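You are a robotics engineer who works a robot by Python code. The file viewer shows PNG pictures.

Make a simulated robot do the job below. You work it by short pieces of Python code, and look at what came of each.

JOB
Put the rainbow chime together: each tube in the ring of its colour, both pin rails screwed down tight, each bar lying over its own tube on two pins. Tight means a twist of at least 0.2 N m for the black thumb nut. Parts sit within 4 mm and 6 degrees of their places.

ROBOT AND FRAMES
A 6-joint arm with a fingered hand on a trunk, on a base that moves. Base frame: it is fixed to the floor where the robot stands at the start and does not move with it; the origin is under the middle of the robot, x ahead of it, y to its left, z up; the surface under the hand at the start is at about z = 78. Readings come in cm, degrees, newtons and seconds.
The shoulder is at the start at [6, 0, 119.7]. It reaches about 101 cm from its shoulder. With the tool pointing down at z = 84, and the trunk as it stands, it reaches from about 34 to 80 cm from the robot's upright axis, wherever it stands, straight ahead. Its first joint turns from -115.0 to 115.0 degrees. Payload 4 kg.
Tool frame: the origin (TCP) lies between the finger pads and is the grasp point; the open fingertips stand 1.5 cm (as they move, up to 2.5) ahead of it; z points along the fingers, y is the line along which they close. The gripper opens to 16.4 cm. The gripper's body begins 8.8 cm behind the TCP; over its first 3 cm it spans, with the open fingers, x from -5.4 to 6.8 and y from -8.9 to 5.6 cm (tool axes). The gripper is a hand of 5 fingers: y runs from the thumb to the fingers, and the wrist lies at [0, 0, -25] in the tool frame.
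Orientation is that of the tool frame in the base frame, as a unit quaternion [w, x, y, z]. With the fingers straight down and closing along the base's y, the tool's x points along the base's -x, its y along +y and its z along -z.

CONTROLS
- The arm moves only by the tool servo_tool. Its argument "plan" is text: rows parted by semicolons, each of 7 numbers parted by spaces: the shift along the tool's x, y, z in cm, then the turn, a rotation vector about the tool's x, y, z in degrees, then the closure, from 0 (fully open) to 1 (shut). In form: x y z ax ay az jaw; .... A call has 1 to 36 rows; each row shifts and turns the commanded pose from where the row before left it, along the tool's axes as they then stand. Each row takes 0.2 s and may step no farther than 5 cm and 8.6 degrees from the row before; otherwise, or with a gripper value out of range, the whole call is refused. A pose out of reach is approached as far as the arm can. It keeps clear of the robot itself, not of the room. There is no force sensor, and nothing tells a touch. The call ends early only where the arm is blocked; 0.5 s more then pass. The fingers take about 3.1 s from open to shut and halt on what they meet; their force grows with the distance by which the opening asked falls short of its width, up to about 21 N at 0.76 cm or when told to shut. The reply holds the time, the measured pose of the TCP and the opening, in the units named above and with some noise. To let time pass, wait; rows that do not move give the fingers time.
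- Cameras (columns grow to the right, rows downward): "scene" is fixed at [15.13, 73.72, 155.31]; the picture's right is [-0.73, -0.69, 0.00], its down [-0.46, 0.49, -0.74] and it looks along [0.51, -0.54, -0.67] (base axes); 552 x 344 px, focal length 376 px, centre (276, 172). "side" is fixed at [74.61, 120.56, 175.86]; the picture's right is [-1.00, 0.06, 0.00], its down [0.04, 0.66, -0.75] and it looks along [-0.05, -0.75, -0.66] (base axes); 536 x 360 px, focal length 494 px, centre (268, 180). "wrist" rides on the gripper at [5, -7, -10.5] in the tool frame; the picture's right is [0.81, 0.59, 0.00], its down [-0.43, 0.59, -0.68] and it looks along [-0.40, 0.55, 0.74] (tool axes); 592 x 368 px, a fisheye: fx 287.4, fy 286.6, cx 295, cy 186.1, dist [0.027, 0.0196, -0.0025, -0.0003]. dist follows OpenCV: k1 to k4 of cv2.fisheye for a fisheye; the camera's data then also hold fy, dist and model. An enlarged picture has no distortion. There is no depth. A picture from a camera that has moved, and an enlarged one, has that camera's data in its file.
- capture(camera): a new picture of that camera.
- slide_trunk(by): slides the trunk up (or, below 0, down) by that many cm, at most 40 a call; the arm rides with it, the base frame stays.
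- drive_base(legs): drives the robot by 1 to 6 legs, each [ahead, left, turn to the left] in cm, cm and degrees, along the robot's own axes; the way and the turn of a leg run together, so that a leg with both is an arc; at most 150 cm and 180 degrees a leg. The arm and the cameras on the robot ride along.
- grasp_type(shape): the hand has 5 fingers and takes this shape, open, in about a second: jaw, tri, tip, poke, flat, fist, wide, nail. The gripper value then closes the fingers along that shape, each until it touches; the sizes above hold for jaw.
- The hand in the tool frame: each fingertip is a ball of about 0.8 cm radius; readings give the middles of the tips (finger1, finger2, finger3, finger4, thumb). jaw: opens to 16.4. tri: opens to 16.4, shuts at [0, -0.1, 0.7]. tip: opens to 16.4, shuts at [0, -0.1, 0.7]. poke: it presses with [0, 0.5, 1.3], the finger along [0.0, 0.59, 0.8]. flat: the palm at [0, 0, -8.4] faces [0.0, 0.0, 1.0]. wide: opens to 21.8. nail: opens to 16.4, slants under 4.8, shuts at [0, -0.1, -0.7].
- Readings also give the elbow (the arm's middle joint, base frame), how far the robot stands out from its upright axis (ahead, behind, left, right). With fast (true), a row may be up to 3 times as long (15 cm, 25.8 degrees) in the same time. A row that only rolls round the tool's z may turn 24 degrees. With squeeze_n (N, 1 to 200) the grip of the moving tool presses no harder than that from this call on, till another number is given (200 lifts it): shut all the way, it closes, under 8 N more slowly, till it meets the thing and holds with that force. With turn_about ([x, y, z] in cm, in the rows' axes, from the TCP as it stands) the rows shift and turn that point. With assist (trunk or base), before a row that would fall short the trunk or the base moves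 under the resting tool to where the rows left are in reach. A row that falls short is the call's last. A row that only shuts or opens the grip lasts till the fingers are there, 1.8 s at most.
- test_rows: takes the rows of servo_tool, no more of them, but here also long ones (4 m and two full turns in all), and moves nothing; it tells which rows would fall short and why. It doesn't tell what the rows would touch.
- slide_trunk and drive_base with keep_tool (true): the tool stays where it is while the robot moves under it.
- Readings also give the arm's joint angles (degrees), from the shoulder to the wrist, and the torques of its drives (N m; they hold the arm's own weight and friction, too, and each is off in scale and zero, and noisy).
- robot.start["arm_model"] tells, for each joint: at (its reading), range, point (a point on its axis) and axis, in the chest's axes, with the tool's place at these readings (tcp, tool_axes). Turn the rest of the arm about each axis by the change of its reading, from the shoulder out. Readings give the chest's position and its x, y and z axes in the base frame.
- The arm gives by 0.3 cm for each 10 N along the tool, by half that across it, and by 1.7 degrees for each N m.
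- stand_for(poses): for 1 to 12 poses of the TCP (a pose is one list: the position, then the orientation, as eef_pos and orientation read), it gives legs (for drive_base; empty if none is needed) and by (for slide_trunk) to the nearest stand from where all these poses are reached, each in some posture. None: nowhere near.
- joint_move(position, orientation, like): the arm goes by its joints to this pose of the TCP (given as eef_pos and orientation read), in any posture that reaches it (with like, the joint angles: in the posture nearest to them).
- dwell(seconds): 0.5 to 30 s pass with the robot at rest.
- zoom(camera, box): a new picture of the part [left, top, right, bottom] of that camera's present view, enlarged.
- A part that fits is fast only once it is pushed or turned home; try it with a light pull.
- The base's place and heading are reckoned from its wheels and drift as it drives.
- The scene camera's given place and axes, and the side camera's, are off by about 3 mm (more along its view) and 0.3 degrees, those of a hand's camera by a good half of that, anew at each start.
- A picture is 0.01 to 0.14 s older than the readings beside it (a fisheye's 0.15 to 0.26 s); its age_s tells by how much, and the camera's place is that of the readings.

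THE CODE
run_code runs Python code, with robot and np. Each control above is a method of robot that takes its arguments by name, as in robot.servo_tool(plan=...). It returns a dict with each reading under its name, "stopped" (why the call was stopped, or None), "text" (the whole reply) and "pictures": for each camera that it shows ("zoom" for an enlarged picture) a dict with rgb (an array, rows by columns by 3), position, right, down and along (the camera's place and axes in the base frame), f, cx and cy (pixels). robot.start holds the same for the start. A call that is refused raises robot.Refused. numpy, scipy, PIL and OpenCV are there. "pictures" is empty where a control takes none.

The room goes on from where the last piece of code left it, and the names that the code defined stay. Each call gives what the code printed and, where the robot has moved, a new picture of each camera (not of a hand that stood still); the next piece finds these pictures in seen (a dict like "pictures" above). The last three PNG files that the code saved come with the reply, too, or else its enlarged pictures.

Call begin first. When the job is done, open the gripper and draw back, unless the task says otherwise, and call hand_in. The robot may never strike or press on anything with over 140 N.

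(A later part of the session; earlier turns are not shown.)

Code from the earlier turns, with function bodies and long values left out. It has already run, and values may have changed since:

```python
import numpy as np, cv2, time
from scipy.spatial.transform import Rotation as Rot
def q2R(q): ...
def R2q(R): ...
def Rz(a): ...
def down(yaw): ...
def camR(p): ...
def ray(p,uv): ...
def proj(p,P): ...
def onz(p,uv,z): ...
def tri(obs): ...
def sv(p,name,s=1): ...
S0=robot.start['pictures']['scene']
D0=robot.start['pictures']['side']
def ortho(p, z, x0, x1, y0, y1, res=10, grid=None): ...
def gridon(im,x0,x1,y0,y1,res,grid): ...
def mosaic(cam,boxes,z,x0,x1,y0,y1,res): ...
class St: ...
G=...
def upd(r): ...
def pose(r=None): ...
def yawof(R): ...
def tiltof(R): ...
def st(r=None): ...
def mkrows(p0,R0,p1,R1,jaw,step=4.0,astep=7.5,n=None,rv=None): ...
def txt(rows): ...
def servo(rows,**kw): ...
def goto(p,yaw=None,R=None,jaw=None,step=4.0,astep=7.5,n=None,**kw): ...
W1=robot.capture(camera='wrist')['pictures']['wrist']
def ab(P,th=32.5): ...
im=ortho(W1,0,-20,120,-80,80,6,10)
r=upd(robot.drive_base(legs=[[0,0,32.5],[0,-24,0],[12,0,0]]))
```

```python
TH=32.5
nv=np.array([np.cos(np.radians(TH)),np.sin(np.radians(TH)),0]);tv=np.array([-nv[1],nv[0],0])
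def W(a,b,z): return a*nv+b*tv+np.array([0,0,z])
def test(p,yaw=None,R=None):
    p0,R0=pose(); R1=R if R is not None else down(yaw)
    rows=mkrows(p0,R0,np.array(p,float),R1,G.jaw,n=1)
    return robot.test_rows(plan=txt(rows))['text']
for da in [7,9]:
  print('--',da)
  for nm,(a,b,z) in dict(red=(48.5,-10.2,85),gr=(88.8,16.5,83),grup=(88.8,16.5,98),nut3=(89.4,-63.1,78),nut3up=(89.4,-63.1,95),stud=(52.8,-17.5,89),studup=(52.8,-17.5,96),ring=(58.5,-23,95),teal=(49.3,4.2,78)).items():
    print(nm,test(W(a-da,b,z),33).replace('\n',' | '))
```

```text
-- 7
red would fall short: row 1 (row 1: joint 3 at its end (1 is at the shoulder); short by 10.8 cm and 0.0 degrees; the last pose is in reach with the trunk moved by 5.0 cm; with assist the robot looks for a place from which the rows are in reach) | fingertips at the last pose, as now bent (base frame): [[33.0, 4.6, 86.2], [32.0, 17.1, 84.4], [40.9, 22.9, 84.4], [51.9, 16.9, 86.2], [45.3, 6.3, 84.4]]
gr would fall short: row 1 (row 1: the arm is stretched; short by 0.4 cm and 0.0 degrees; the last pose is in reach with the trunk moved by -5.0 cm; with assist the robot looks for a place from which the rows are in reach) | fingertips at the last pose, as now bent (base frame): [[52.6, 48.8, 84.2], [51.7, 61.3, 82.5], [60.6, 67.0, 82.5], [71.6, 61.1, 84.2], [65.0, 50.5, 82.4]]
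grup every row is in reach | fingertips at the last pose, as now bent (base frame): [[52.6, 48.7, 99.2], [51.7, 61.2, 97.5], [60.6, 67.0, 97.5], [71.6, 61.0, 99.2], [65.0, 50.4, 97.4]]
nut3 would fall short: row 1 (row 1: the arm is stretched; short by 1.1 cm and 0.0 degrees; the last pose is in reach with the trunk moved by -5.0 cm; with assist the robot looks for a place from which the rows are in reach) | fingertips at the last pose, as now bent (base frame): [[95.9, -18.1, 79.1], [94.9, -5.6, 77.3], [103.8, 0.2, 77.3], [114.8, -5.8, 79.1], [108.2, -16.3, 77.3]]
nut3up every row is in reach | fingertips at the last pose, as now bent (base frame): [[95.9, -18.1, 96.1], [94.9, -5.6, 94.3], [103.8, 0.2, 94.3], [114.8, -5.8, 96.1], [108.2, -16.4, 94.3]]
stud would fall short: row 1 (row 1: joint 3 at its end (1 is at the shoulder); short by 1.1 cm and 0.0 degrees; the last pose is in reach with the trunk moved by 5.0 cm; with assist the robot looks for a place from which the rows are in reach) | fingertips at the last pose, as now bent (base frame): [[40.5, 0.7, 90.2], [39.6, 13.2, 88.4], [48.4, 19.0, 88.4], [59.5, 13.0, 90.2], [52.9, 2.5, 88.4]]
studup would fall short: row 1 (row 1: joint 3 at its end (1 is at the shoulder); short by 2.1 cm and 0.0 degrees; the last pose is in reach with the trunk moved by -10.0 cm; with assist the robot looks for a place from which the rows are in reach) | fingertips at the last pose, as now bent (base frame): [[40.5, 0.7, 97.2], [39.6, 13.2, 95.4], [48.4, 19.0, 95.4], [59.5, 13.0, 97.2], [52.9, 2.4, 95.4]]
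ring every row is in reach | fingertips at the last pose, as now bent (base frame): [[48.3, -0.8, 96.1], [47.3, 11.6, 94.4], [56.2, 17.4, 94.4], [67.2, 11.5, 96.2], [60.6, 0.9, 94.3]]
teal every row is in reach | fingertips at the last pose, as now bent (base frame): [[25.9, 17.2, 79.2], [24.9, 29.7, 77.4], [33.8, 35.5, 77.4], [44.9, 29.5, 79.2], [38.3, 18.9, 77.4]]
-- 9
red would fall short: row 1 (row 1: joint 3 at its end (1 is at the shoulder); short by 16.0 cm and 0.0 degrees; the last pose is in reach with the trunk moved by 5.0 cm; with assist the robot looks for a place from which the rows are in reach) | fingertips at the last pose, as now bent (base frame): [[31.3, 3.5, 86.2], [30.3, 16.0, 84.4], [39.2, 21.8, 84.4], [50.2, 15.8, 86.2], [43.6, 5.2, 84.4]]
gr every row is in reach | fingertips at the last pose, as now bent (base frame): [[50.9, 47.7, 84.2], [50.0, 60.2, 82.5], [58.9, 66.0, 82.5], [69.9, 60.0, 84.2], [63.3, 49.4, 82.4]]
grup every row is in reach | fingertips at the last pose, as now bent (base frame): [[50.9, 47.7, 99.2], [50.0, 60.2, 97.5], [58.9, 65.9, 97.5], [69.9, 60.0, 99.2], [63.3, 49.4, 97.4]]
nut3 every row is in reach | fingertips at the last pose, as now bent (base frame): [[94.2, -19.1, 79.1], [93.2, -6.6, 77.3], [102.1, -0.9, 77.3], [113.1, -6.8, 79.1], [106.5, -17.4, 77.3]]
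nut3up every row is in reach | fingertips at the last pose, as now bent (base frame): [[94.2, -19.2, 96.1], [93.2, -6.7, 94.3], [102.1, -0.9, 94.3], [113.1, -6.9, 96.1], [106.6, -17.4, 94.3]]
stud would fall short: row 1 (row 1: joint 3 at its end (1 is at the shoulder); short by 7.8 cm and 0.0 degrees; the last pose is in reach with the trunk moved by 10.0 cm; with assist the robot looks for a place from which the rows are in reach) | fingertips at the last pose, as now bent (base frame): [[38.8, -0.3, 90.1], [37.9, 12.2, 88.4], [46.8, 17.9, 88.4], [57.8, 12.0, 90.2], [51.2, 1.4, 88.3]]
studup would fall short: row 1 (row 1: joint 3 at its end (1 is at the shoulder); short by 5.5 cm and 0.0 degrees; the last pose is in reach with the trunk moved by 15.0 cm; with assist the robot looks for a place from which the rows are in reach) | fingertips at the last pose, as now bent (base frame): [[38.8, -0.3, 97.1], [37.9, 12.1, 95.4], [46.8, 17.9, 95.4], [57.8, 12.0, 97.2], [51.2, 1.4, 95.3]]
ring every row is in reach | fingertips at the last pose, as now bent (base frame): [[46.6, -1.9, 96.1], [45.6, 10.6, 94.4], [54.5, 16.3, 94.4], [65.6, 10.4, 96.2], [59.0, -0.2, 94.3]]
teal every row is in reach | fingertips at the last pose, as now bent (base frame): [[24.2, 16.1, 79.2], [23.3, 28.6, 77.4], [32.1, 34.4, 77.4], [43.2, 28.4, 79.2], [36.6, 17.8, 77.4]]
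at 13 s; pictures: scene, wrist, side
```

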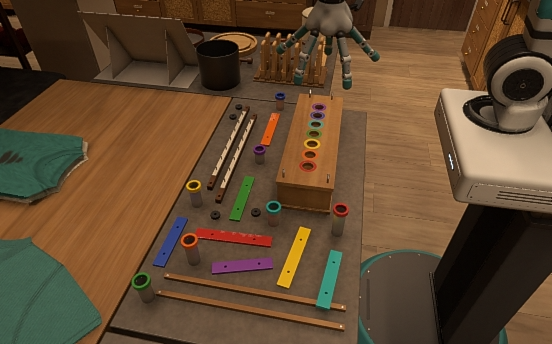

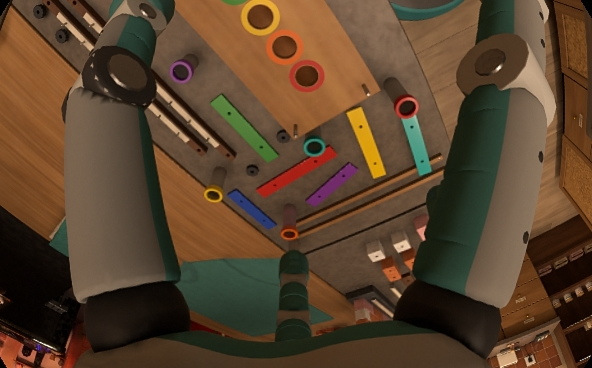

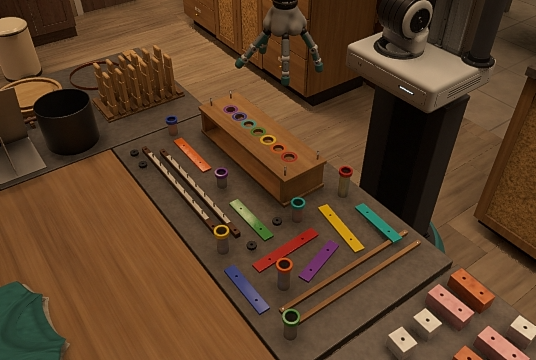

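```python
lib4=r'''
def settle(t=0.5): return upd(robot.dwell(seconds=t))
def cap(cam='wrist'): return robot.capture(camera=cam)['pictures'][cam]
SZ={'wrist':(592,368),'scene':(552,344),'side':(536,360)}
def zoomat(cam,full,P,half):
    uv=proj(full,P); d=np.linalg.norm(np.array(P)-full['position']); h=max(full['f']*half/d,6)
    w,hh=SZ[cam]; hx=h if cam=='wrist' else h*w/hh
    box=[uv[0]-hx,uv[1]-h,uv[0]+hx,uv[1]+h]
    box=[max(0,box[0]),max(0,box[1]),min(w,box[2]),min(hh,box[3])]
    return robot.zoom(camera=cam,box=[float(round(b,1)) for b in box])['pictures']['zoom']
MOUNT_P=np.array([5,-7,-10.5])
'''
open('lib4.py','w').write(lib4); exec(lib4)
goto([70,-1,99],yaw=-30); settle(); st()
Wf=cap(); 
p,R=pose(); print('cam in tool',R.T@(Wf['position']-p)); print(R.T@camR(Wf))
z1=zoomat('wrist',Wf,[70,-1,87.6],6); sv(z1,'a.png',1.5); print({a:b for a,b in z1.items() if a!='rgb'})
sv(ortho(Wf,87.6,50,90,-25,25,20,5),'b.png')
```

```text
t 15.4 pos [70.03 -0.91 99.02] yaw -30.13 tilt 0.11 w 16.39 J [20.5, 16.5, 0.0, 123.2, 0.0, 40.2, -46.8] T [-0.44, -14.85, -0.21, -6.69, -0.09, 0.14, 0.05] 
cam in tool [  5.075  -6.813 -10.563]
[[ 0.809 -0.432 -0.398]
 [ 0.588  0.595  0.548]
 [-0.    -0.677  0.736]]
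{'position': array([ 62.2 ,  -4.25, 109.57]), 'right': array([-0.405,  0.914, -0.001]), 'down': array([0.671, 0.298, 0.678]), 'along': array([ 0.621,  0.274, -0.735]), 'f': 958.8, 'cx': 304.1, 'cy': 711.8, 'age_s': 0.22}
at 15 s; pictures: scene, wrist, side, a.png, b.png
```

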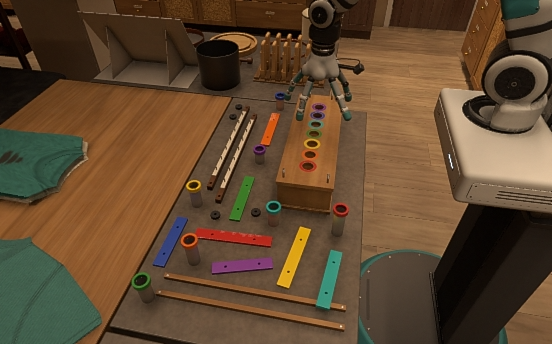

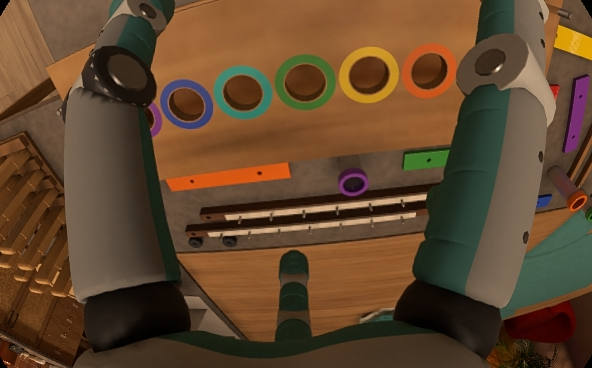

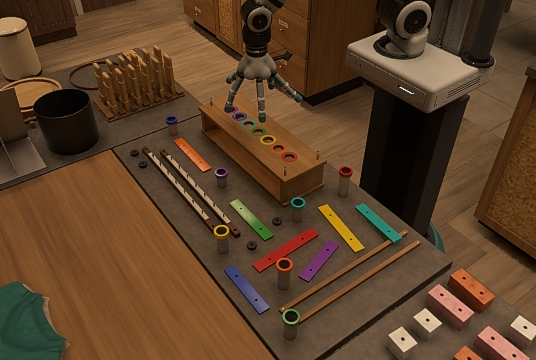

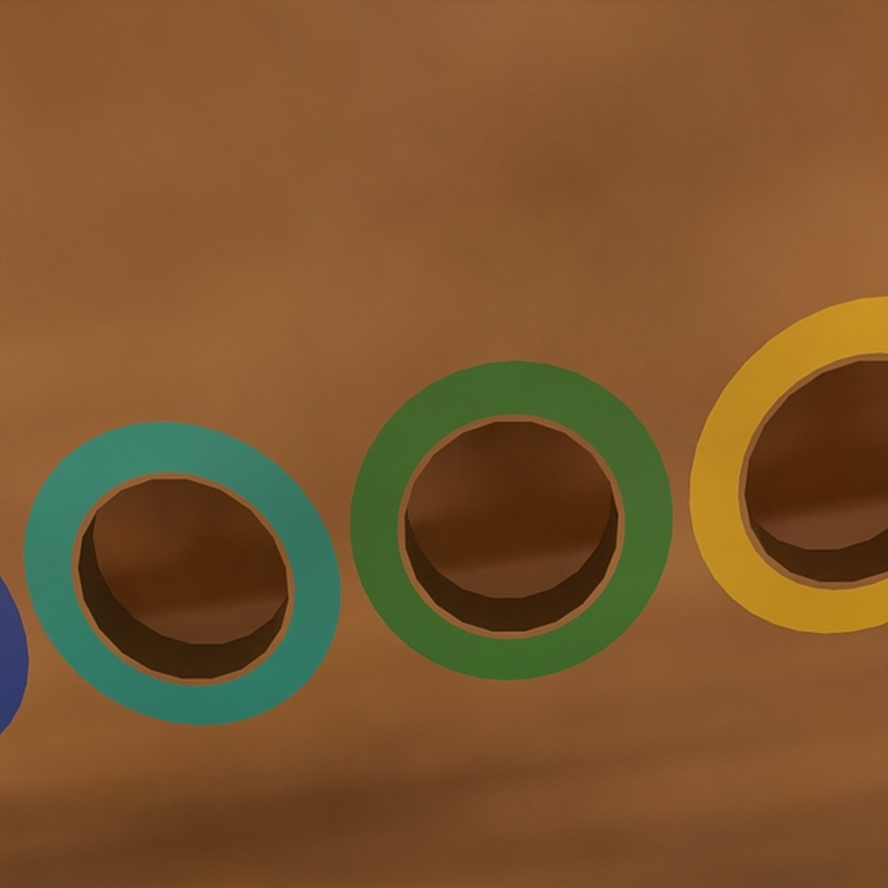

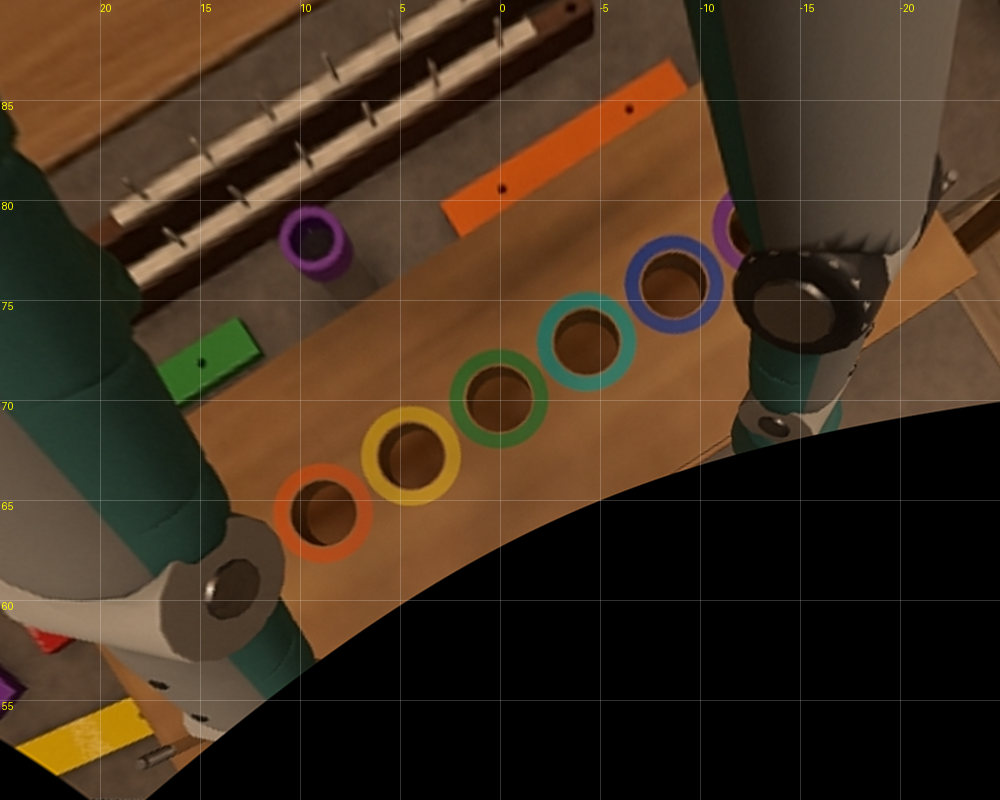

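```python
lib5=r'''
from scipy.ndimage import map_coordinates, gaussian_filter1d
from scipy.optimize import least_squares
def samp(p,P):
    uv=proj(p,P.reshape(-1,3)); im=p['rgb'].astype(np.float32)
    ok=(uv[:,0]>1)&(uv[:,1]>1)&(uv[:,0]<im.shape[1]-2)&(uv[:,1]<im.shape[0]-2)
    o=np.stack([map_coordinates(im[...,c],[uv[:,1]-PO,uv[:,0]-PO],order=1,mode='nearest') for c in range(3)],-1)
    return o.reshape(P.shape[:-1]+(3,)),ok.reshape(P.shape[:-1])
PO=0.0
def fitcirc(p,c,r0,win=0.4,angs=None,it=3,fixr=False,chroma=False,tol=0.03):
    c=np.array(c,float); r=r0
    A=np.radians(np.arange(0,360,4) if angs is None else np.array(angs))
    px=np.linalg.norm(c-p['position'])/p['f']
    for k in range(it):
        w=win if k==0 else max(win/(1+k),2.5*px)
        rs=np.linspace(r-w,r+w,61); dr=rs[1]-rs[0]
        D=np.c_[np.cos(A),np.sin(A),0*A]
        P=c+rs[None,:,None]*D[:,None,:]
        I,ok=samp(p,P)
        if chroma: I=300*I/(I.sum(-1,keepdims=True)+15)
        g=np.linalg.norm(gaussian_filter1d(I,max(0.7*px/dr,1),axis=1,order=1,mode='nearest'),axis=2)
        j=g[:,1:-1].argmax(1)+1; i=np.arange(len(A))
        den=g[i,j-1]-2*g[i,j]+g[i,j+1]; off=np.clip(0.5*(g[i,j-1]-g[i,j+1])/np.where(abs(den)<1e-9,-1,den),-1,1)
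        good=ok.all(1)&(j>1)&(j<59)
        if good.sum()<8: return c,r,0,9
        E=(c+(rs[j]+off*dr)[:,None]*D)[good,:2]
        f=lambda x:np.linalg.norm(E-x[:2],axis=1)-(r0 if fixr else x[2])
        # ransac start
        best=(-1,[c[0],c[1],r]);rng=np.random.default_rng(0);t=max(tol,0.6*px)
        for _ in range(150):
            Q=E[rng.choice(len(E),3,replace=False)]
            M=np.c_[2*Q,np.ones(3)]
            if abs(np.linalg.det(M))<1e-6: continue
            s=np.linalg.solve(M,(Q**2).sum(1)); rr=np.sqrt(max(s[2]+s[0]**2+s[1]**2,1e-6))
            if abs(rr-r0)>0.12*r0+0.03: continue
            n=(abs(np.linalg.norm(E-s[:2],axis=1)-rr)<t).sum()
            if n>best[0]: best=(n,[s[0],s[1],rr])
        x=least_squares(f,best[1],loss='cauchy',f_scale=t/2).x
        c[:2]=x[:2]; r=r0 if fixr else x[2]; e=f(x); inl=abs(e)<t
    return c,r,inl.sum()/len(A),np.sqrt((e[inl]**2).mean()) if inl.any() else 9
'''
open('lib5.py','w').write(lib5); exec(lib5)
rings0=[np.array([70.05,0.05,87.6])+(i-3)*np.array([2.835,-4.38,0]) for i in range(7)]
for c in rings0: print(fitcirc(Wf,c,2.45,chroma=True), fitcirc(z1,c,2.45,chroma=True))
views=[]
def rec():
    settle(); v={'r':G.last,'full':cap()}; views.append(v); return v
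rec()
for (x,y,z,yaw) in [(70,-1,106,-30),(66,5,99,0),(66,5,104,40),(72,-3,99,80),(70,0,101,120),(70,0,99,150),(70,0,108,100),(74,-6,99,30),(72,-4,103,-60),(70,0,100,-100),(66,6,101,-130)]:
    goto([x,y,z],yaw=yaw); v=rec(); p,R=pose(); st()
    print('   cam in tool',R.T@(v['full']['position']-p))
```

```text
(array([61.822, 13.204, 87.6  ]), np.float64(2.35735765110408), np.float64(0.4888888888888889), np.float64(0.03093794194938749)) (array([61.545, 13.19 , 87.6  ]), 2.45, 0, 9)
(array([64.373,  8.87 , 87.6  ]), np.float64(2.488094058055575), np.float64(0.9444444444444444), np.float64(0.018734446805692303)) (array([64.38,  8.81, 87.6 ]), 2.45, 0, 9)
(array([67.237,  4.48 , 87.6  ]), np.float64(2.5969964596051107), np.float64(0.8888888888888888), np.float64(0.01558347896063418)) (array([67.249,  4.534, 87.6  ]), np.float64(2.5189671400203832), np.float64(0.5333333333333333), np.float64(0.003944079418920481))
(array([70.076,  0.079, 87.6  ]), np.float64(2.444251524016227), np.float64(1.0), np.float64(0.005524406433302779)) (array([70.105,  0.139, 87.6  ]), np.float64(2.480154358853281), np.float64(1.0), np.float64(0.0028826312926594215))
(array([72.936, -4.304, 87.6  ]), np.float64(2.473133555707956), np.float64(1.0), np.float64(0.007683334216904453)) (array([72.967, -4.251, 87.6  ]), np.float64(2.485211860474796), np.float64(1.0), np.float64(0.0030753946055819526))
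(array([75.782, -8.689, 87.6  ]), np.float64(2.4348982590407577), np.float64(1.0), np.float64(0.008301565737791025)) (array([75.72, -8.71, 87.6 ]), 2.45, 0, 9)
(array([ 78.638, -12.955,  87.6  ]), np.float64(2.348547727798105), np.float64(0.5555555555555556), np.float64(0.027330049235978454)) (array([ 78.555, -13.09 ,  87.6  ]), 2.45, 0, 9)
t 17.3 pos [ 70.15  -1.04 106.05] yaw -30.13 tilt 0.11 w 16.39 J [20.8, 8.9, 0.0, 120.9, 0.0, 50.0, -47.2] T [-0.31, -12.66, -0.13, -7.69, -0.08, 0.13, 0.08] 
   cam in tool [  5.051  -6.996 -10.443]
t 19.3 pos [66.08  4.9  98.96] yaw 0.23 tilt 0.23 w 16.39 J [11.3, 14.0, 0.0, 127.0, 0.4, 39.0, -68.3] T [-0.28, -13.65, 0.0, -6.76, -0.07, 0.14, 0.08] 
   cam in tool [  5.107  -6.837 -10.557]
t 21.3 pos [ 65.86   5.12 103.84] yaw 40.13 tilt 0.32 w 16.39 J [10.8, 8.0, 0.0, 125.6, -0.2, 46.5, -107.3] T [-0.27, -11.98, -0.08, -7.48, -0.1, 0.12, 0.13] 
   cam in tool [  5.107  -6.779 -10.608]
t 24.1 pos [71.81 -2.88 99.09] yaw 79.86 tilt 0.51 w 16.39 J [23.7, 18.2, 0.0, 120.5, 0.5, 41.5, -160.5] T [-0.29, -15.07, -0.12, -7.01, -0.07, 0.08, 0.08] 
   cam in tool [  5.117  -6.79  -10.65 ]
t 25.6 pos [71.06 -1.44 99.9 ] yaw 96.00 tilt 1.03 w 16.39 J [20.9, 16.4, 0.0, 121.7, -1.5, 41.7, -172.3] T [-0.21, -14.57, -0.03, -7.11, -0.05, 0.07, 0.09] 
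   cam in tool [  5.001  -7.036 -10.612]
t 26.5 pos [71.03 -1.32 99.76] yaw 96.97 tilt 0.98 w 16.39 J [20.8, 16.4, 0.0, 121.7, -1.6, 41.6, -173.1] T [-0.37, -14.79, -0.14, -6.96, -0.09, 0.06, 0.1] 
   cam in tool [  5.042  -6.855 -10.699]
t 28.1 pos [ 69.93   0.08 107.31] yaw 98.85 tilt 1.65 w 16.39 J [18.2, 8.0, 0.0, 119.9, -2.0, 52.1, -172.3] T [-0.42, -12.63, -0.08, -7.97, -0.12, 0.05, 0.08] 
   cam in tool [  5.047  -7.031 -10.555]
t 31.1 pos [74.04 -6.   98.9 ] yaw 30.02 tilt 0.36 w 16.39 J [27.9, 20.6, 0.0, 117.4, 0.3, 42.1, -114.7] T [-0.39, -16.27, -0.08, -6.99, -0.09, 0.11, 0.04] 
   cam in tool [  5.044  -6.977 -10.532]
t 34.6 pos [ 72.06  -4.05 103.05] yaw -59.59 tilt 0.11 w 16.39 J [25.0, 13.8, 0.0, 119.6, -0.1, 46.5, -21.7] T [-0.31, -14.1, -0.02, -7.38, -0.07, 0.14, 0.02] 
   cam in tool [  5.174  -6.935 -10.423]
t 36.6 pos [69.94 -0.08 99.81] yaw -100.14 tilt 0.36 w 16.39 J [19.1, 15.8, 0.0, 122.6, -0.5, 41.6, 25.0] T [-0.6, -14.05, -0.15, -6.8, -0.07, 0.08, 0.09] 
   cam in tool [  5.164  -6.903 -10.511]
t 38.6 pos [ 65.97   6.03 100.95] yaw -130.20 tilt 0.23 w 16.39 J [9.9, 11.9, 0.0, 125.8, 0.4, 42.2, 63.5] T [-0.21, -13.19, -0.05, -7.05, -0.04, 0.12, 0.04] 
   cam in tool [  5.102  -7.098 -10.596]
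at 39 s; pictures: scene, wrist, side
```

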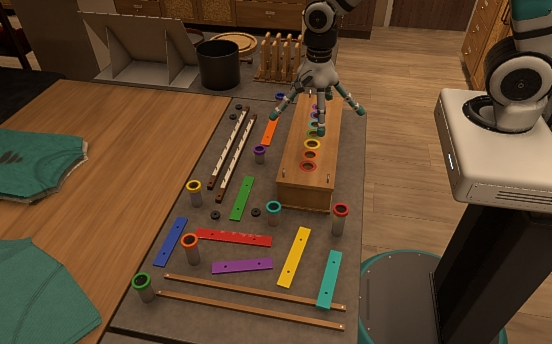

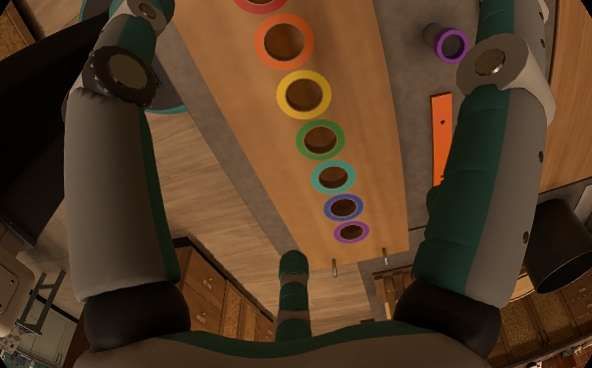

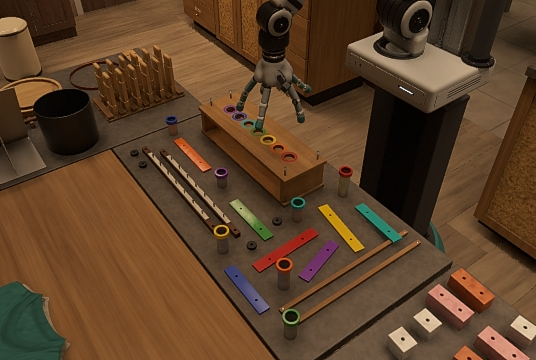

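```python
for PO in (0,0.5):
    print(PO,[ (fitcirc(Wf,rings0[i],2.47,win=.25,chroma=True)[0]-fitcirc(z1,rings0[i],2.47,win=.25,chroma=True)[0])[:2] for i in (3,4)])
PO=0.5
obs=[]
for vi,v in enumerate(views):
    s=''
    for i,c in enumerate(rings0):
        cc,r,fr,e=fitcirc(v['full'],c,2.47,win=0.45,chroma=True)
        cc,r,fr,e=fitcirc(v['full'],cc,2.47,win=0.2,chroma=True)
        if fr>0.85 and abs(r-2.47)<0.15 and i!=2:
            obs.append((vi,i,proj(v['full'],cc))); s+=' %d:(%.2f %.2f r%.2f)'%(i,*(cc-c)[:2],r)
    print(vi,s)
```

```text
0 [array([-0.029, -0.06 ]), array([-0.031, -0.054])]
0.5 [array([-0.011, -0.02 ]), array([-0.009, -0.014])]
0  1:(0.02 0.12 r2.49) 3:(0.06 0.08 r2.45) 4:(0.08 0.08 r2.48) 5:(0.09 0.07 r2.44)
1  0:(0.04 -0.08 r2.44) 1:(0.04 -0.06 r2.46) 3:(0.01 0.00 r2.41) 4:(-0.01 0.04 r2.44) 5:(-0.03 0.08 r2.41)
2  0:(0.24 -0.13 r2.47) 1:(0.28 -0.14 r2.49) 3:(0.33 -0.18 r2.45)
3  0:(0.10 -0.23 r2.43) 1:(0.09 -0.18 r2.46)
4  0:(-0.43 0.29 r2.43) 1:(-0.40 0.28 r2.47) 3:(-0.36 0.26 r2.44) 4:(-0.33 0.24 r2.49)
5  0:(-0.06 0.26 r2.43) 1:(-0.03 0.26 r2.48) 3:(-0.03 0.23 r2.44) 4:(-0.03 0.22 r2.48)
6  0:(-0.34 0.15 r2.44) 1:(-0.31 0.14 r2.47) 3:(-0.27 0.12 r2.45) 4:(-0.25 0.10 r2.49)
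7  0:(0.05 -0.16 r2.41) 1:(0.05 -0.12 r2.45) 3:(0.02 -0.02 r2.41)
8  1:(-0.22 0.27 r2.47) 3:(-0.17 0.26 r2.43) 4:(-0.13 0.27 r2.48) 5:(-0.10 0.26 r2.46)
9  3:(-0.08 0.16 r2.43) 4:(-0.08 0.19 r2.46) 5:(-0.10 0.22 r2.42) 6:(-0.11 0.25 r2.42)
10  3:(-0.08 -0.10 r2.43) 4:(-0.08 -0.08 r2.45) 5:(-0.09 -0.03 r2.41) 6:(-0.09 0.00 r2.42)
11  1:(0.06 -0.35 r2.47) 3:(0.08 -0.31 r2.42) 4:(0.09 -0.29 r2.46) 5:(0.10 -0.27 r2.41) 6:(0.12 -0.27 r2.43)
at 39 s; pictures: none, as the robot has not moved
```

```python
goto([70,-1,99],yaw=-30); settle()
G.cp,G.cR=np.array([70,-1,99.]),down(-30)
def mv(p=None,yaw=None,R=None,jaw=None,step=4.0,astep=7.5,n=None,d=None,**kw):
    p1=G.cp+np.array(d,float) if d is not None else (G.cp if p is None else np.array(p,float))
    rv=None
    if R is not None: R1=R
    elif yaw is not None:
        R1=down(yaw)
    else: R1=G.cR
    jaw=G.jaw if jaw is None else jaw
    r=servo(mkrows(G.cp,G.cR,p1,R1,jaw,step,astep,n),**kw)
    G.cp,G.cR=p1.copy(),R1.copy()
    return r
def dev(r=None):
    p,R=pose(r); return p-G.cp, np.degrees(Rot.from_matrix(R@G.cR.T).as_rotvec())
ref=cap()
def ringpx(img):
    q=dict(ref); q['rgb']=img['rgb']
    return np.array([fitcirc(q,fitcirc(q,rings0[i],2.47,win=.45,chroma=True)[0],2.47,win=.2,chroma=True)[0][:2] for i in (1,3,5)])
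r0=ringpx(ref)
def chk(tag):
    settle(); f=cap(); print(tag,'dev',*dev(),'img',(r0-ringpx(f)).ravel())
chk('same')
for d in [(3,0,0),(0,3,0),(0,0,3),(-10,10,10)]:
    mv(d=d); mv(d=-np.array(d)); chk(str(d))
mv(yaw=30); mv(yaw=-30); chk('yaw+')
mv(yaw=-90); mv(yaw=-30); chk('yaw-')
for k in range(4):
    mv(d=(0.05,0,0)); chk('x+.05')
for k in range(4):
    mv(d=(-0.05,0,0)); chk('x-.05')
for k in range(3):
    mv(d=(0,0.1,0)); chk('y+.1')
for k in range(3):
    mv(d=(0,-0.1,0)); chk('y-.1')
```

```text
same dev [0.11 0.09 0.22] [-0.022  0.362 -0.018] img [-0.004  0.001 -0.013 -0.004 -0.029 -0.003]
(3, 0, 0) dev [0.02 0.25 0.22] [-0.081  0.14  -0.018] img [-0.091  0.219 -0.088  0.198 -0.07   0.154]
(0, 3, 0) dev [0.01 0.12 0.12] [-0.081  0.14  -0.018] img [-0.011  0.072 -0.027  0.073 -0.027  0.059]
(0, 0, 3) dev [-0.04  0.06  0.14] [-0.081  0.14  -0.018] img [-0.098 -0.014 -0.115 -0.005 -0.119 -0.013]
(-10, 10, 10) dev [ 0.2  -0.12  0.08] [-0.081  0.14  -0.018] img [ 0.185 -0.205  0.152 -0.172  0.133 -0.151]
yaw+ dev [-0.11  0.1   0.01] [-0.251 -0.051  0.093] img [-0.022 -0.112 -0.05  -0.067 -0.051 -0.066]
yaw- dev [-0.16  0.12  0.08] [ 0.111 -0.03   0.093] img [-0.134  0.053 -0.124  0.088 -0.11   0.117]
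x+.05 dev [-0.03  0.13  0.13] [ 0.111 -0.03   0.093] img [-0.064  0.107 -0.035  0.099 -0.005  0.078]
x+.05 dev [-0.01  0.26  0.15] [ 0.111 -0.03   0.093] img [0.103 0.14  0.133 0.118 0.175 0.089]
x+.05 dev [-0.06  0.26  0.15] [ 0.111 -0.03   0.093] img [0.083 0.13  0.122 0.117 0.16  0.087]
x+.05 dev [0.11 0.12 0.09] [ 0.111 -0.03   0.093] img [0.151 0.031 0.166 0.041 0.18  0.046]
x-.05 dev [0.16 0.12 0.09] [ 0.111 -0.03   0.093] img [0.147 0.027 0.163 0.041 0.177 0.047]
x-.05 dev [-0.02  0.09  0.19] [ 0.111 -0.03   0.093] img [0.074 0.136 0.096 0.139 0.118 0.135]
x-.05 dev [-0.1   0.1   0.13] [ 0.111 -0.03   0.093] img [-0.018  0.03  -0.02   0.064 -0.02   0.093]
x-.05 dev [-0.05  0.1   0.13] [ 0.111 -0.03   0.093] img [-0.009  0.037 -0.011  0.068 -0.009  0.095]
y+.1 dev [-0.03  0.17  0.1 ] [ 0.111 -0.03   0.093] img [-0.077  0.145 -0.079  0.166 -0.072  0.183]
y+.1 dev [0.09 0.13 0.12] [ 0.111 -0.03   0.093] img [-0.006  0.246  0.005  0.263  0.018  0.269]
y+.1 dev [-0.05  0.15  0.23] [ 0.111 -0.03   0.093] img [-0.032  0.457 -0.005  0.442  0.022  0.422]
y-.1 dev [-0.16  0.08  0.12] [ 0.111 -0.03   0.093] img [-0.056  0.274 -0.048  0.291 -0.044  0.305]
y-.1 dev [0.   0.08 0.19] [ 0.111 -0.03   0.093] img [-0.063  0.151 -0.049  0.163 -0.035  0.17 ]
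y-.1 dev [0.07 0.21 0.11] [ 0.111 -0.03   0.093] img [0.015 0.11  0.036 0.112 0.052 0.108]
at 74 s; pictures: scene, wrist, side
```

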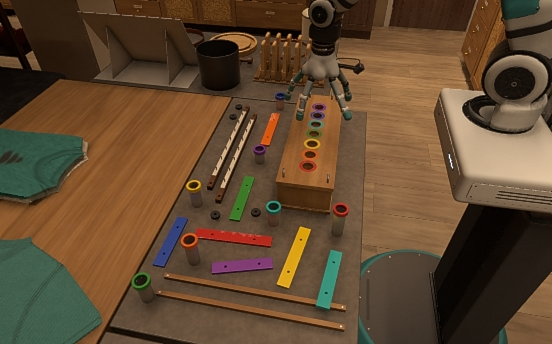

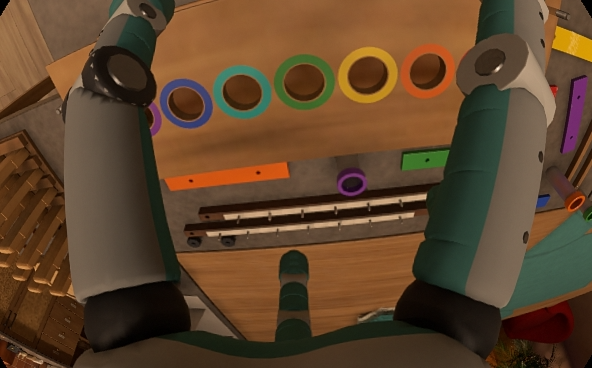

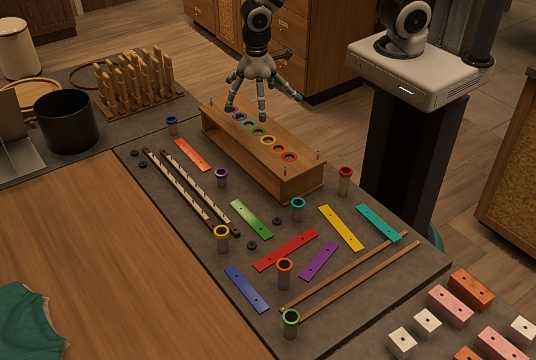

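```python
mv(W(45,-45,112),yaw=0); settle(); st()
SF=cap('scene'); DF=cap('side')
L={}
cols=['red','orange','yellow','green','teal','blue','purple']
for i,c in enumerate(cols): L['ring_'+c]=(np.array([61.734,11.891,87.7])+i/6*np.array([16.6,-25.56,-0.3])+ (i/6)*np.array([0.3,-0.4,0]),2.45)
for c,P in dict(red=[46.442,17.44,86.366],teal=[60.611,26.678,84.049],yellow=[80.823,36.463,84.712],orange=[66.267,48.556,85.45],green=[66.012,61.603,84.327],purple=[81.314,11.137,82.399],blue=[97.672,-15.488,83.01]).items(): L['tube_'+c]=(np.array(P),1.8)
hol=dict(blue=[(73.1,52.6),(77.6,45.4)],red=[(69.2,40.6),(60.1,34.2)],purple=[(59.3,44.6),(54.1,38.5)],yellow=[(47.5,35.3),(51.5,26.1)],teal=[(37.2,33.4),(41.1,25.7)],green=[(71,30.1),(76,22)],orange=[(88.2,0.9),(93.8,-8)])
for c,h in hol.items():
    for k in (0,1): L['bar_%s%d'%(c,k)]=(np.array([*h[k],78.0]),0.3)
ims=[]
for nm in ['tube_red','tube_yellow','ring_red','bar_red0']:
    P=L[nm][0]; row=[]
    for cam,F in (('scene',SF),('side',DF)):
        z=zoomat(cam,F,P,4); row.append(ortho(z,P[2],P[0]-3,P[0]+3,P[1]-3,P[1]+3,50,1))
    ims.append(np.vstack(row))
sv(np.hstack(ims),'a.png')
```

```text
t 77.0 pos [ 62.22 -13.67 112.45] yaw -0.11 tilt 0.26 w 16.39 J [38.6, -10.0, 0.0, 131.3, -0.2, 58.8, -94.9] T [-0.36, -7.29, -0.15, -8.3, -0.11, 0.11, 0.08]
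at 77 s; pictures: scene, wrist, side, a.png
```

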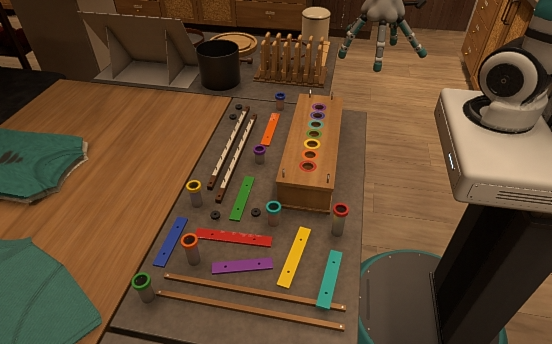

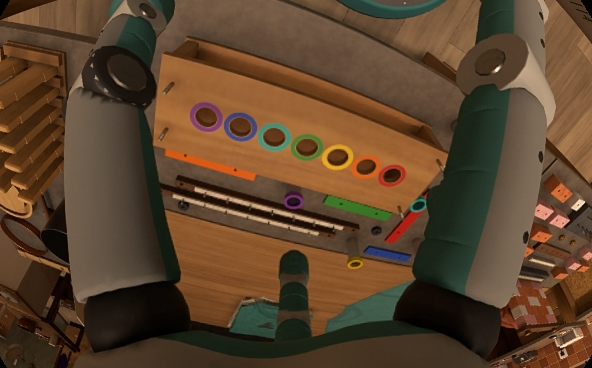

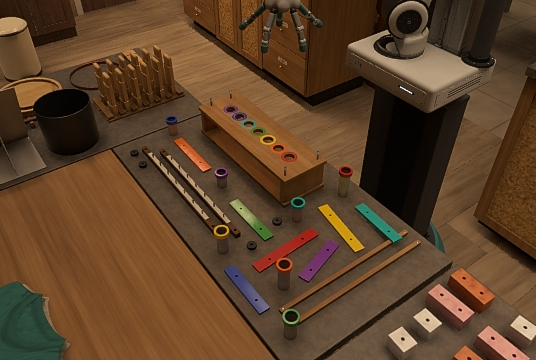

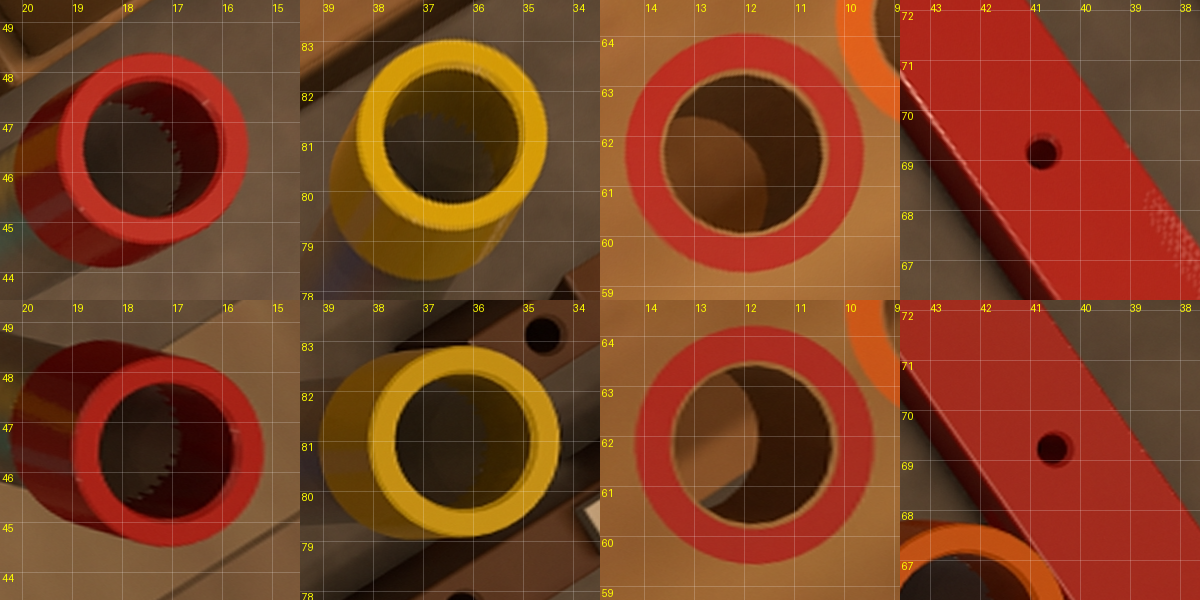

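```python
def darkblob(p,P,r=0.3,win=0.9):
    res=50; P=np.array(P,float)
    im=ortho(p,P[2],P[0]-win,P[0]+win,P[1]-win,P[1]+win,res).astype(np.float32).max(2)
    k=int(r*res); ker=np.zeros((4*k+1,4*k+1),np.float32); cv2.circle(ker,(2*k,2*k),int(1.8*k),1,-1); cv2.circle(ker,(2*k,2*k),int(1.3*k),0,-1); ker/=ker.sum()
    k2=np.zeros_like(ker); cv2.circle(k2,(2*k,2*k),k,1,-1); k2/=k2.sum()
    s=cv2.filter2D(np.log(im+10),-1,ker-k2,borderType=cv2.BORDER_REPLICATE)
    i,j=np.unravel_index(s.argmax(),s.shape)
    return np.array([P[0]+win-i/res,P[1]+win-j/res,P[2]]),s.max()
def ortho(p,z,x0,x1,y0,y1,res=10,grid=None):
    H=int(round((x1-x0)*res));Wd=int(round((y1-y0)*res))
    ys=y1-(np.arange(Wd))/res; xs=x1-(np.arange(H))/res
    X,Y=np.meshgrid(xs,ys,indexing='ij')
    P=np.c_[X.ravel(),Y.ravel(),np.full(X.size,z)]
    uv=(proj(p,P).reshape(H,Wd,2)-PO).astype(np.float32)
    im=cv2.remap(p['rgb'],uv[...,0],uv[...,1],cv2.INTER_CUBIC)
    if grid: im=gridon(im,x0,x1,y0,y1,res,grid)
    return im
def detect(z,nm,P,big=0.5):
    if nm.startswith('ring'):
        c,r,fr,e=fitcirc(z,P,2.4,win=big,chroma=True); c,r,fr,e=fitcirc(z,c,r,win=0.15,chroma=True)
        return c,r,fr>0.7 and abs(r-2.42)<0.12
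    if nm.startswith('tube'):
        c,r,fr,e=fitcirc(z,P,1.9,win=big); c,r,fr,e=fitcirc(z,c,1.9,win=0.2)
        if not(fr>0.5 and abs(r-1.92)<0.12): return c,r,False
        c2,r2,fr,e=fitcirc(z,c,1.38*r/1.9,win=0.12)
        return c2,r,fr>0.5 and np.linalg.norm(c2-c)<0.08
    c,s=darkblob(z,P)
    c2,r,fr,e=fitcirc(z,c,0.3,win=0.1,angs=np.arange(0,360,10))
    return c2,r,s>0.5 and fr>0.7
def campt(p,P):
    c=(np.array(P)-p['position'])@camR(p); return c/np.linalg.norm(c)
OBS=[]; CAMS={'scene':SF,'side':DF}
for cam,F in CAMS.items():
    s=''
    for nm,(P,r) in L.items():
        z=zoomat(cam,F,P,4); c,r,ok=detect(z,nm,P)
        if ok: OBS.append((cam,nm,campt(z,c),r/np.linalg.norm(c-z['position'])))
        s+=' %s:%s%.2f'%(nm,'' if ok else 'X',r)
    print(cam,s)
```

```text
scene  ring_red:2.38 ring_orange:2.38 ring_yellow:2.41 ring_green:2.37 ring_teal:2.38 ring_blue:2.37 ring_purple:2.38 tube_red:1.91 tube_teal:1.90 tube_yellow:1.91 tube_orange:1.91 tube_green:1.91 tube_purple:1.91 tube_blue:1.91 bar_blue0:0.30 bar_blue1:0.30 bar_red0:0.30 bar_red1:0.30 bar_purple0:0.30 bar_purple1:0.30 bar_yellow0:0.30 bar_yellow1:0.30 bar_teal0:0.30 bar_teal1:0.29 bar_green0:0.30 bar_green1:0.30 bar_orange0:0.29 bar_orange1:0.28
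side  ring_red:2.38 ring_orange:2.39 ring_yellow:2.41 ring_green:2.37 ring_teal:2.39 ring_blue:2.38 ring_purple:2.38 tube_red:1.91 tube_teal:1.90 tube_yellow:1.91 tube_orange:1.91 tube_green:1.86 tube_purple:X1.87 tube_blue:X1.91 bar_blue0:0.31 bar_blue1:0.30 bar_red0:0.30 bar_red1:0.30 bar_purple0:0.30 bar_purple1:0.30 bar_yellow0:0.30 bar_yellow1:0.30 bar_teal0:0.29 bar_teal1:0.29 bar_green0:0.30 bar_green1:0.37 bar_orange0:0.29 bar_orange1:0.29
at 77 s; pictures: 239_zoom.png, 240_zoom.png, 241_zoom.png
```

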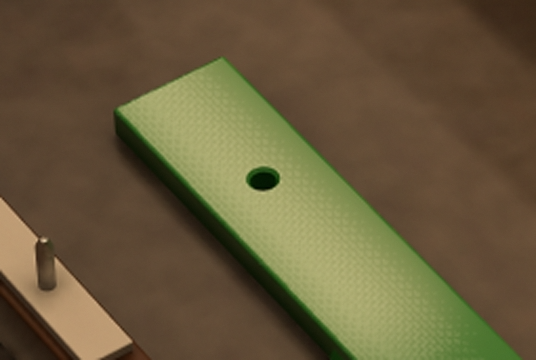

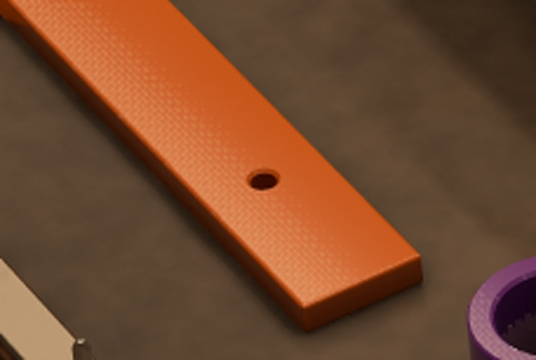

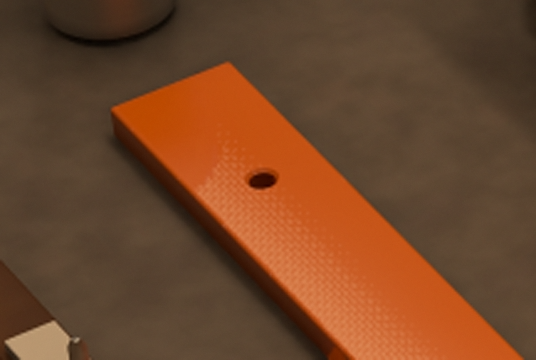

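```python
SH=np.array([0.1,0.8,0.55])
WV={}
def visible(F,P):
    u,v=proj(F,P); c=campt(F,P)
    return c[2]>0.5 and 185<u<410 and 14<v<245
def wview(name,LL,sh=SH,full=None):
    settle(); F=cap(); WV[name]=dict(F=F,r=G.last,cp=G.cp.copy(),cR=G.cR.copy()); CAMS[name]=F; s=''
    for nm,(P,r) in LL.items():
        P=P+sh
        if not visible(F,P): continue
        z=zoomat('wrist',F,P,4); c,r,ok=detect(z,nm,P,0.6)
        if ok: OBS.append((name,nm,campt(z,c),r/np.linalg.norm(c-z['position'])))
        s+=' %s:%s(%.1f %.1f)'%(nm,'' if ok else 'X',*(c-P)[:2])
    print(name,s)
tour=[(58,-42,104,-20),(60,-30,104,30),(62,-20,106,60),(70,-12,102,20),(70,-5,102,-30),(62,-5,104,-80),(60,-15,104,-130),(70,-30,102,-170),(74,-45,102,-120),(66,-48,104,-60),(70,-35,104,0),(72,-20,104,90),(60,-35,100,80),(58,-30,100,-40)]
for i,(a,b,z,y) in enumerate(tour):
    mv(W(a,b,z),yaw=y); wview('w%d'%i,L); print('    ',*dev(),G.last['joint angles'][-1])
sv(cap(),'a.png')
```

```text
w0  ring_yellow:(-0.4 0.1) ring_green:(-0.4 0.2) ring_teal:(-0.4 0.3) ring_blue:(-0.4 0.3) tube_purple:(-0.0 0.3) bar_orange0:(-0.2 -0.1) bar_orange1:(-0.1 -0.2)
     [ 0.097 -0.001  0.11 ] [0.133 0.093 0.416] -62.2
w1  ring_red:(0.0 -0.1) ring_orange:(-0.0 -0.1) ring_yellow:(-0.1 0.0) tube_teal:(0.0 -0.4) tube_yellow:(0.3 0.2) bar_blue1:(0.0 -0.1) bar_red0:(-0.1 -0.1) bar_red1:X(0.2 -0.9) bar_purple0:(-0.1 -0.1) bar_purple1:(-0.2 -0.1) bar_yellow1:(-0.1 -0.2) bar_green0:(-0.1 -0.1) bar_green1:(0.1 -0.1)
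     [-0.092 -0.006  0.38 ] [-0.2    0.303 -0.204] -95.5
w2  ring_red:(0.1 -0.4) tube_teal:(0.2 -0.5) tube_orange:(0.2 0.1) bar_red0:(0.1 -0.3) bar_red1:(0.1 -0.3) bar_purple0:(0.0 -0.3) bar_purple1:(0.0 -0.3) bar_yellow0:(-0.0 -0.3) bar_yellow1:(-0.0 -0.4) bar_teal0:X(-0.8 1.0) bar_teal1:(-0.2 0.1) bar_green0:(0.0 -0.4) bar_green1:(0.2 -0.3)
     [ 0.064  0.185 -0.08 ] [-0.313  0.084 -0.254] -111.7
w3  tube_teal:(-0.1 -0.5) tube_yellow:(0.2 -0.1) tube_orange:(-0.1 0.2) bar_blue0:(-0.2 -0.2) bar_blue1:(-0.1 -0.2) bar_red0:(-0.2 -0.2) bar_red1:(-0.2 -0.2) bar_purple0:(-0.3 -0.2) bar_purple1:(-0.3 -0.3) bar_green0:(-0.2 -0.3) bar_green1:(-0.1 -0.3)
     [-0.115 -0.08   0.08 ] [-0.266  0.186  0.282] -64.6
w4  tube_teal:(-0.3 -0.5) tube_yellow:(0.1 -0.2) tube_orange:(-0.2 0.0) bar_blue0:(-0.4 -0.2) bar_blue1:(-0.3 -0.2) bar_red0:(-0.4 -0.2) bar_red1:(-0.3 -0.2) bar_purple0:(-0.4 -0.2) bar_green0:(-0.4 -0.3)
     [-0.134 -0.054 -0.02 ] [-0.413  0.229 -0.018] -7.4
w5  ring_red:(-0.1 -0.3) ring_orange:(-0.1 -0.2) tube_teal:(-0.2 -0.2) tube_purple:(0.3 -0.1) bar_red1:(-0.2 0.0) bar_yellow1:(-0.3 -0.1) bar_green0:(-0.3 -0.0) bar_green1:(-0.1 -0.0) bar_orange0:(-0.0 -0.1)
     [0.013 0.064 0.05 ] [-0.147 -0.176 -0.022] 46.1
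w6  ring_red:(-0.1 -0.0) ring_orange:(-0.2 -0.0) ring_yellow:(-0.2 0.0) ring_green:(-0.2 0.0) ring_teal:(-0.2 0.0)
     [-0.063  0.093  0.21 ] [-0.36  -0.041  0.055] 85.0
w7  ring_orange:(-0.2 0.2) ring_yellow:(-0.3 0.3) ring_green:(-0.4 0.3) ring_teal:(-0.4 0.3) ring_blue:(-0.4 0.3) ring_purple:(-0.5 0.3) tube_purple:(0.0 0.4)
     [-0.096  0.071  0.07 ] [-0.342 -0.03   0.327] 105.9
w8  tube_blue:(0.3 -0.3) bar_orange0:(-0.1 0.2) bar_orange1:(-0.0 0.2)
     [0.001 0.352 0.27 ] [0.042 0.156 0.101] 42.1
w9  ring_purple:(-0.7 0.5) tube_blue:(0.3 -0.3) bar_orange0:(-0.2 0.2) bar_orange1:(-0.1 0.1)
     [0.076 0.291 0.07 ] [ 0.157  0.042 -0.257] -23.8
w10  tube_yellow:(0.1 0.2) tube_purple:(0.1 0.1) bar_green1:(-0.1 -0.2) bar_orange0:(0.0 -0.3)
     [-0.143  0.238  0.26 ] [-0.344  0.     0.   ] -68.9
w11  tube_teal:(0.3 -0.4) bar_red0:(0.1 -0.1) bar_red1:(0.2 -0.1) bar_purple0:(0.1 -0.1) bar_purple1:(0.1 -0.2) bar_yellow0:(0.0 -0.2) bar_yellow1:(0.1 -0.3) bar_teal0:X(0.9 0.9) bar_teal1:(-0.2 0.1) bar_green0:(0.1 -0.2) bar_green1:(0.3 -0.2)
     [-0.1    0.102 -0.02 ] [-0.486  0.    -0.081] -142.8
w12  ring_red:(-0.1 0.1) ring_orange:(-0.1 0.2) ring_yellow:(-0.2 0.3) ring_green:(-0.2 0.3) tube_teal:(0.0 -0.1) bar_red1:(-0.1 0.2) bar_purple1:(-0.2 0.1) bar_yellow1:X(-0.2 -0.4)
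     [0.021 0.041 0.29 ] [-0.249 -0.06   0.183] -152.0
w13  ring_red:(-0.2 -0.0) ring_orange:(-0.3 0.0) ring_yellow:(-0.3 0.1) ring_green:(-0.3 0.1) tube_purple:(0.1 0.3) bar_green1:(-0.2 0.1) bar_orange0:(-0.1 -0.0)
     [0.014 0.158 0.22 ] [-0.176  0.186  0.014] -25.7
at 114 s; pictures: scene, wrist, side, a.png
```

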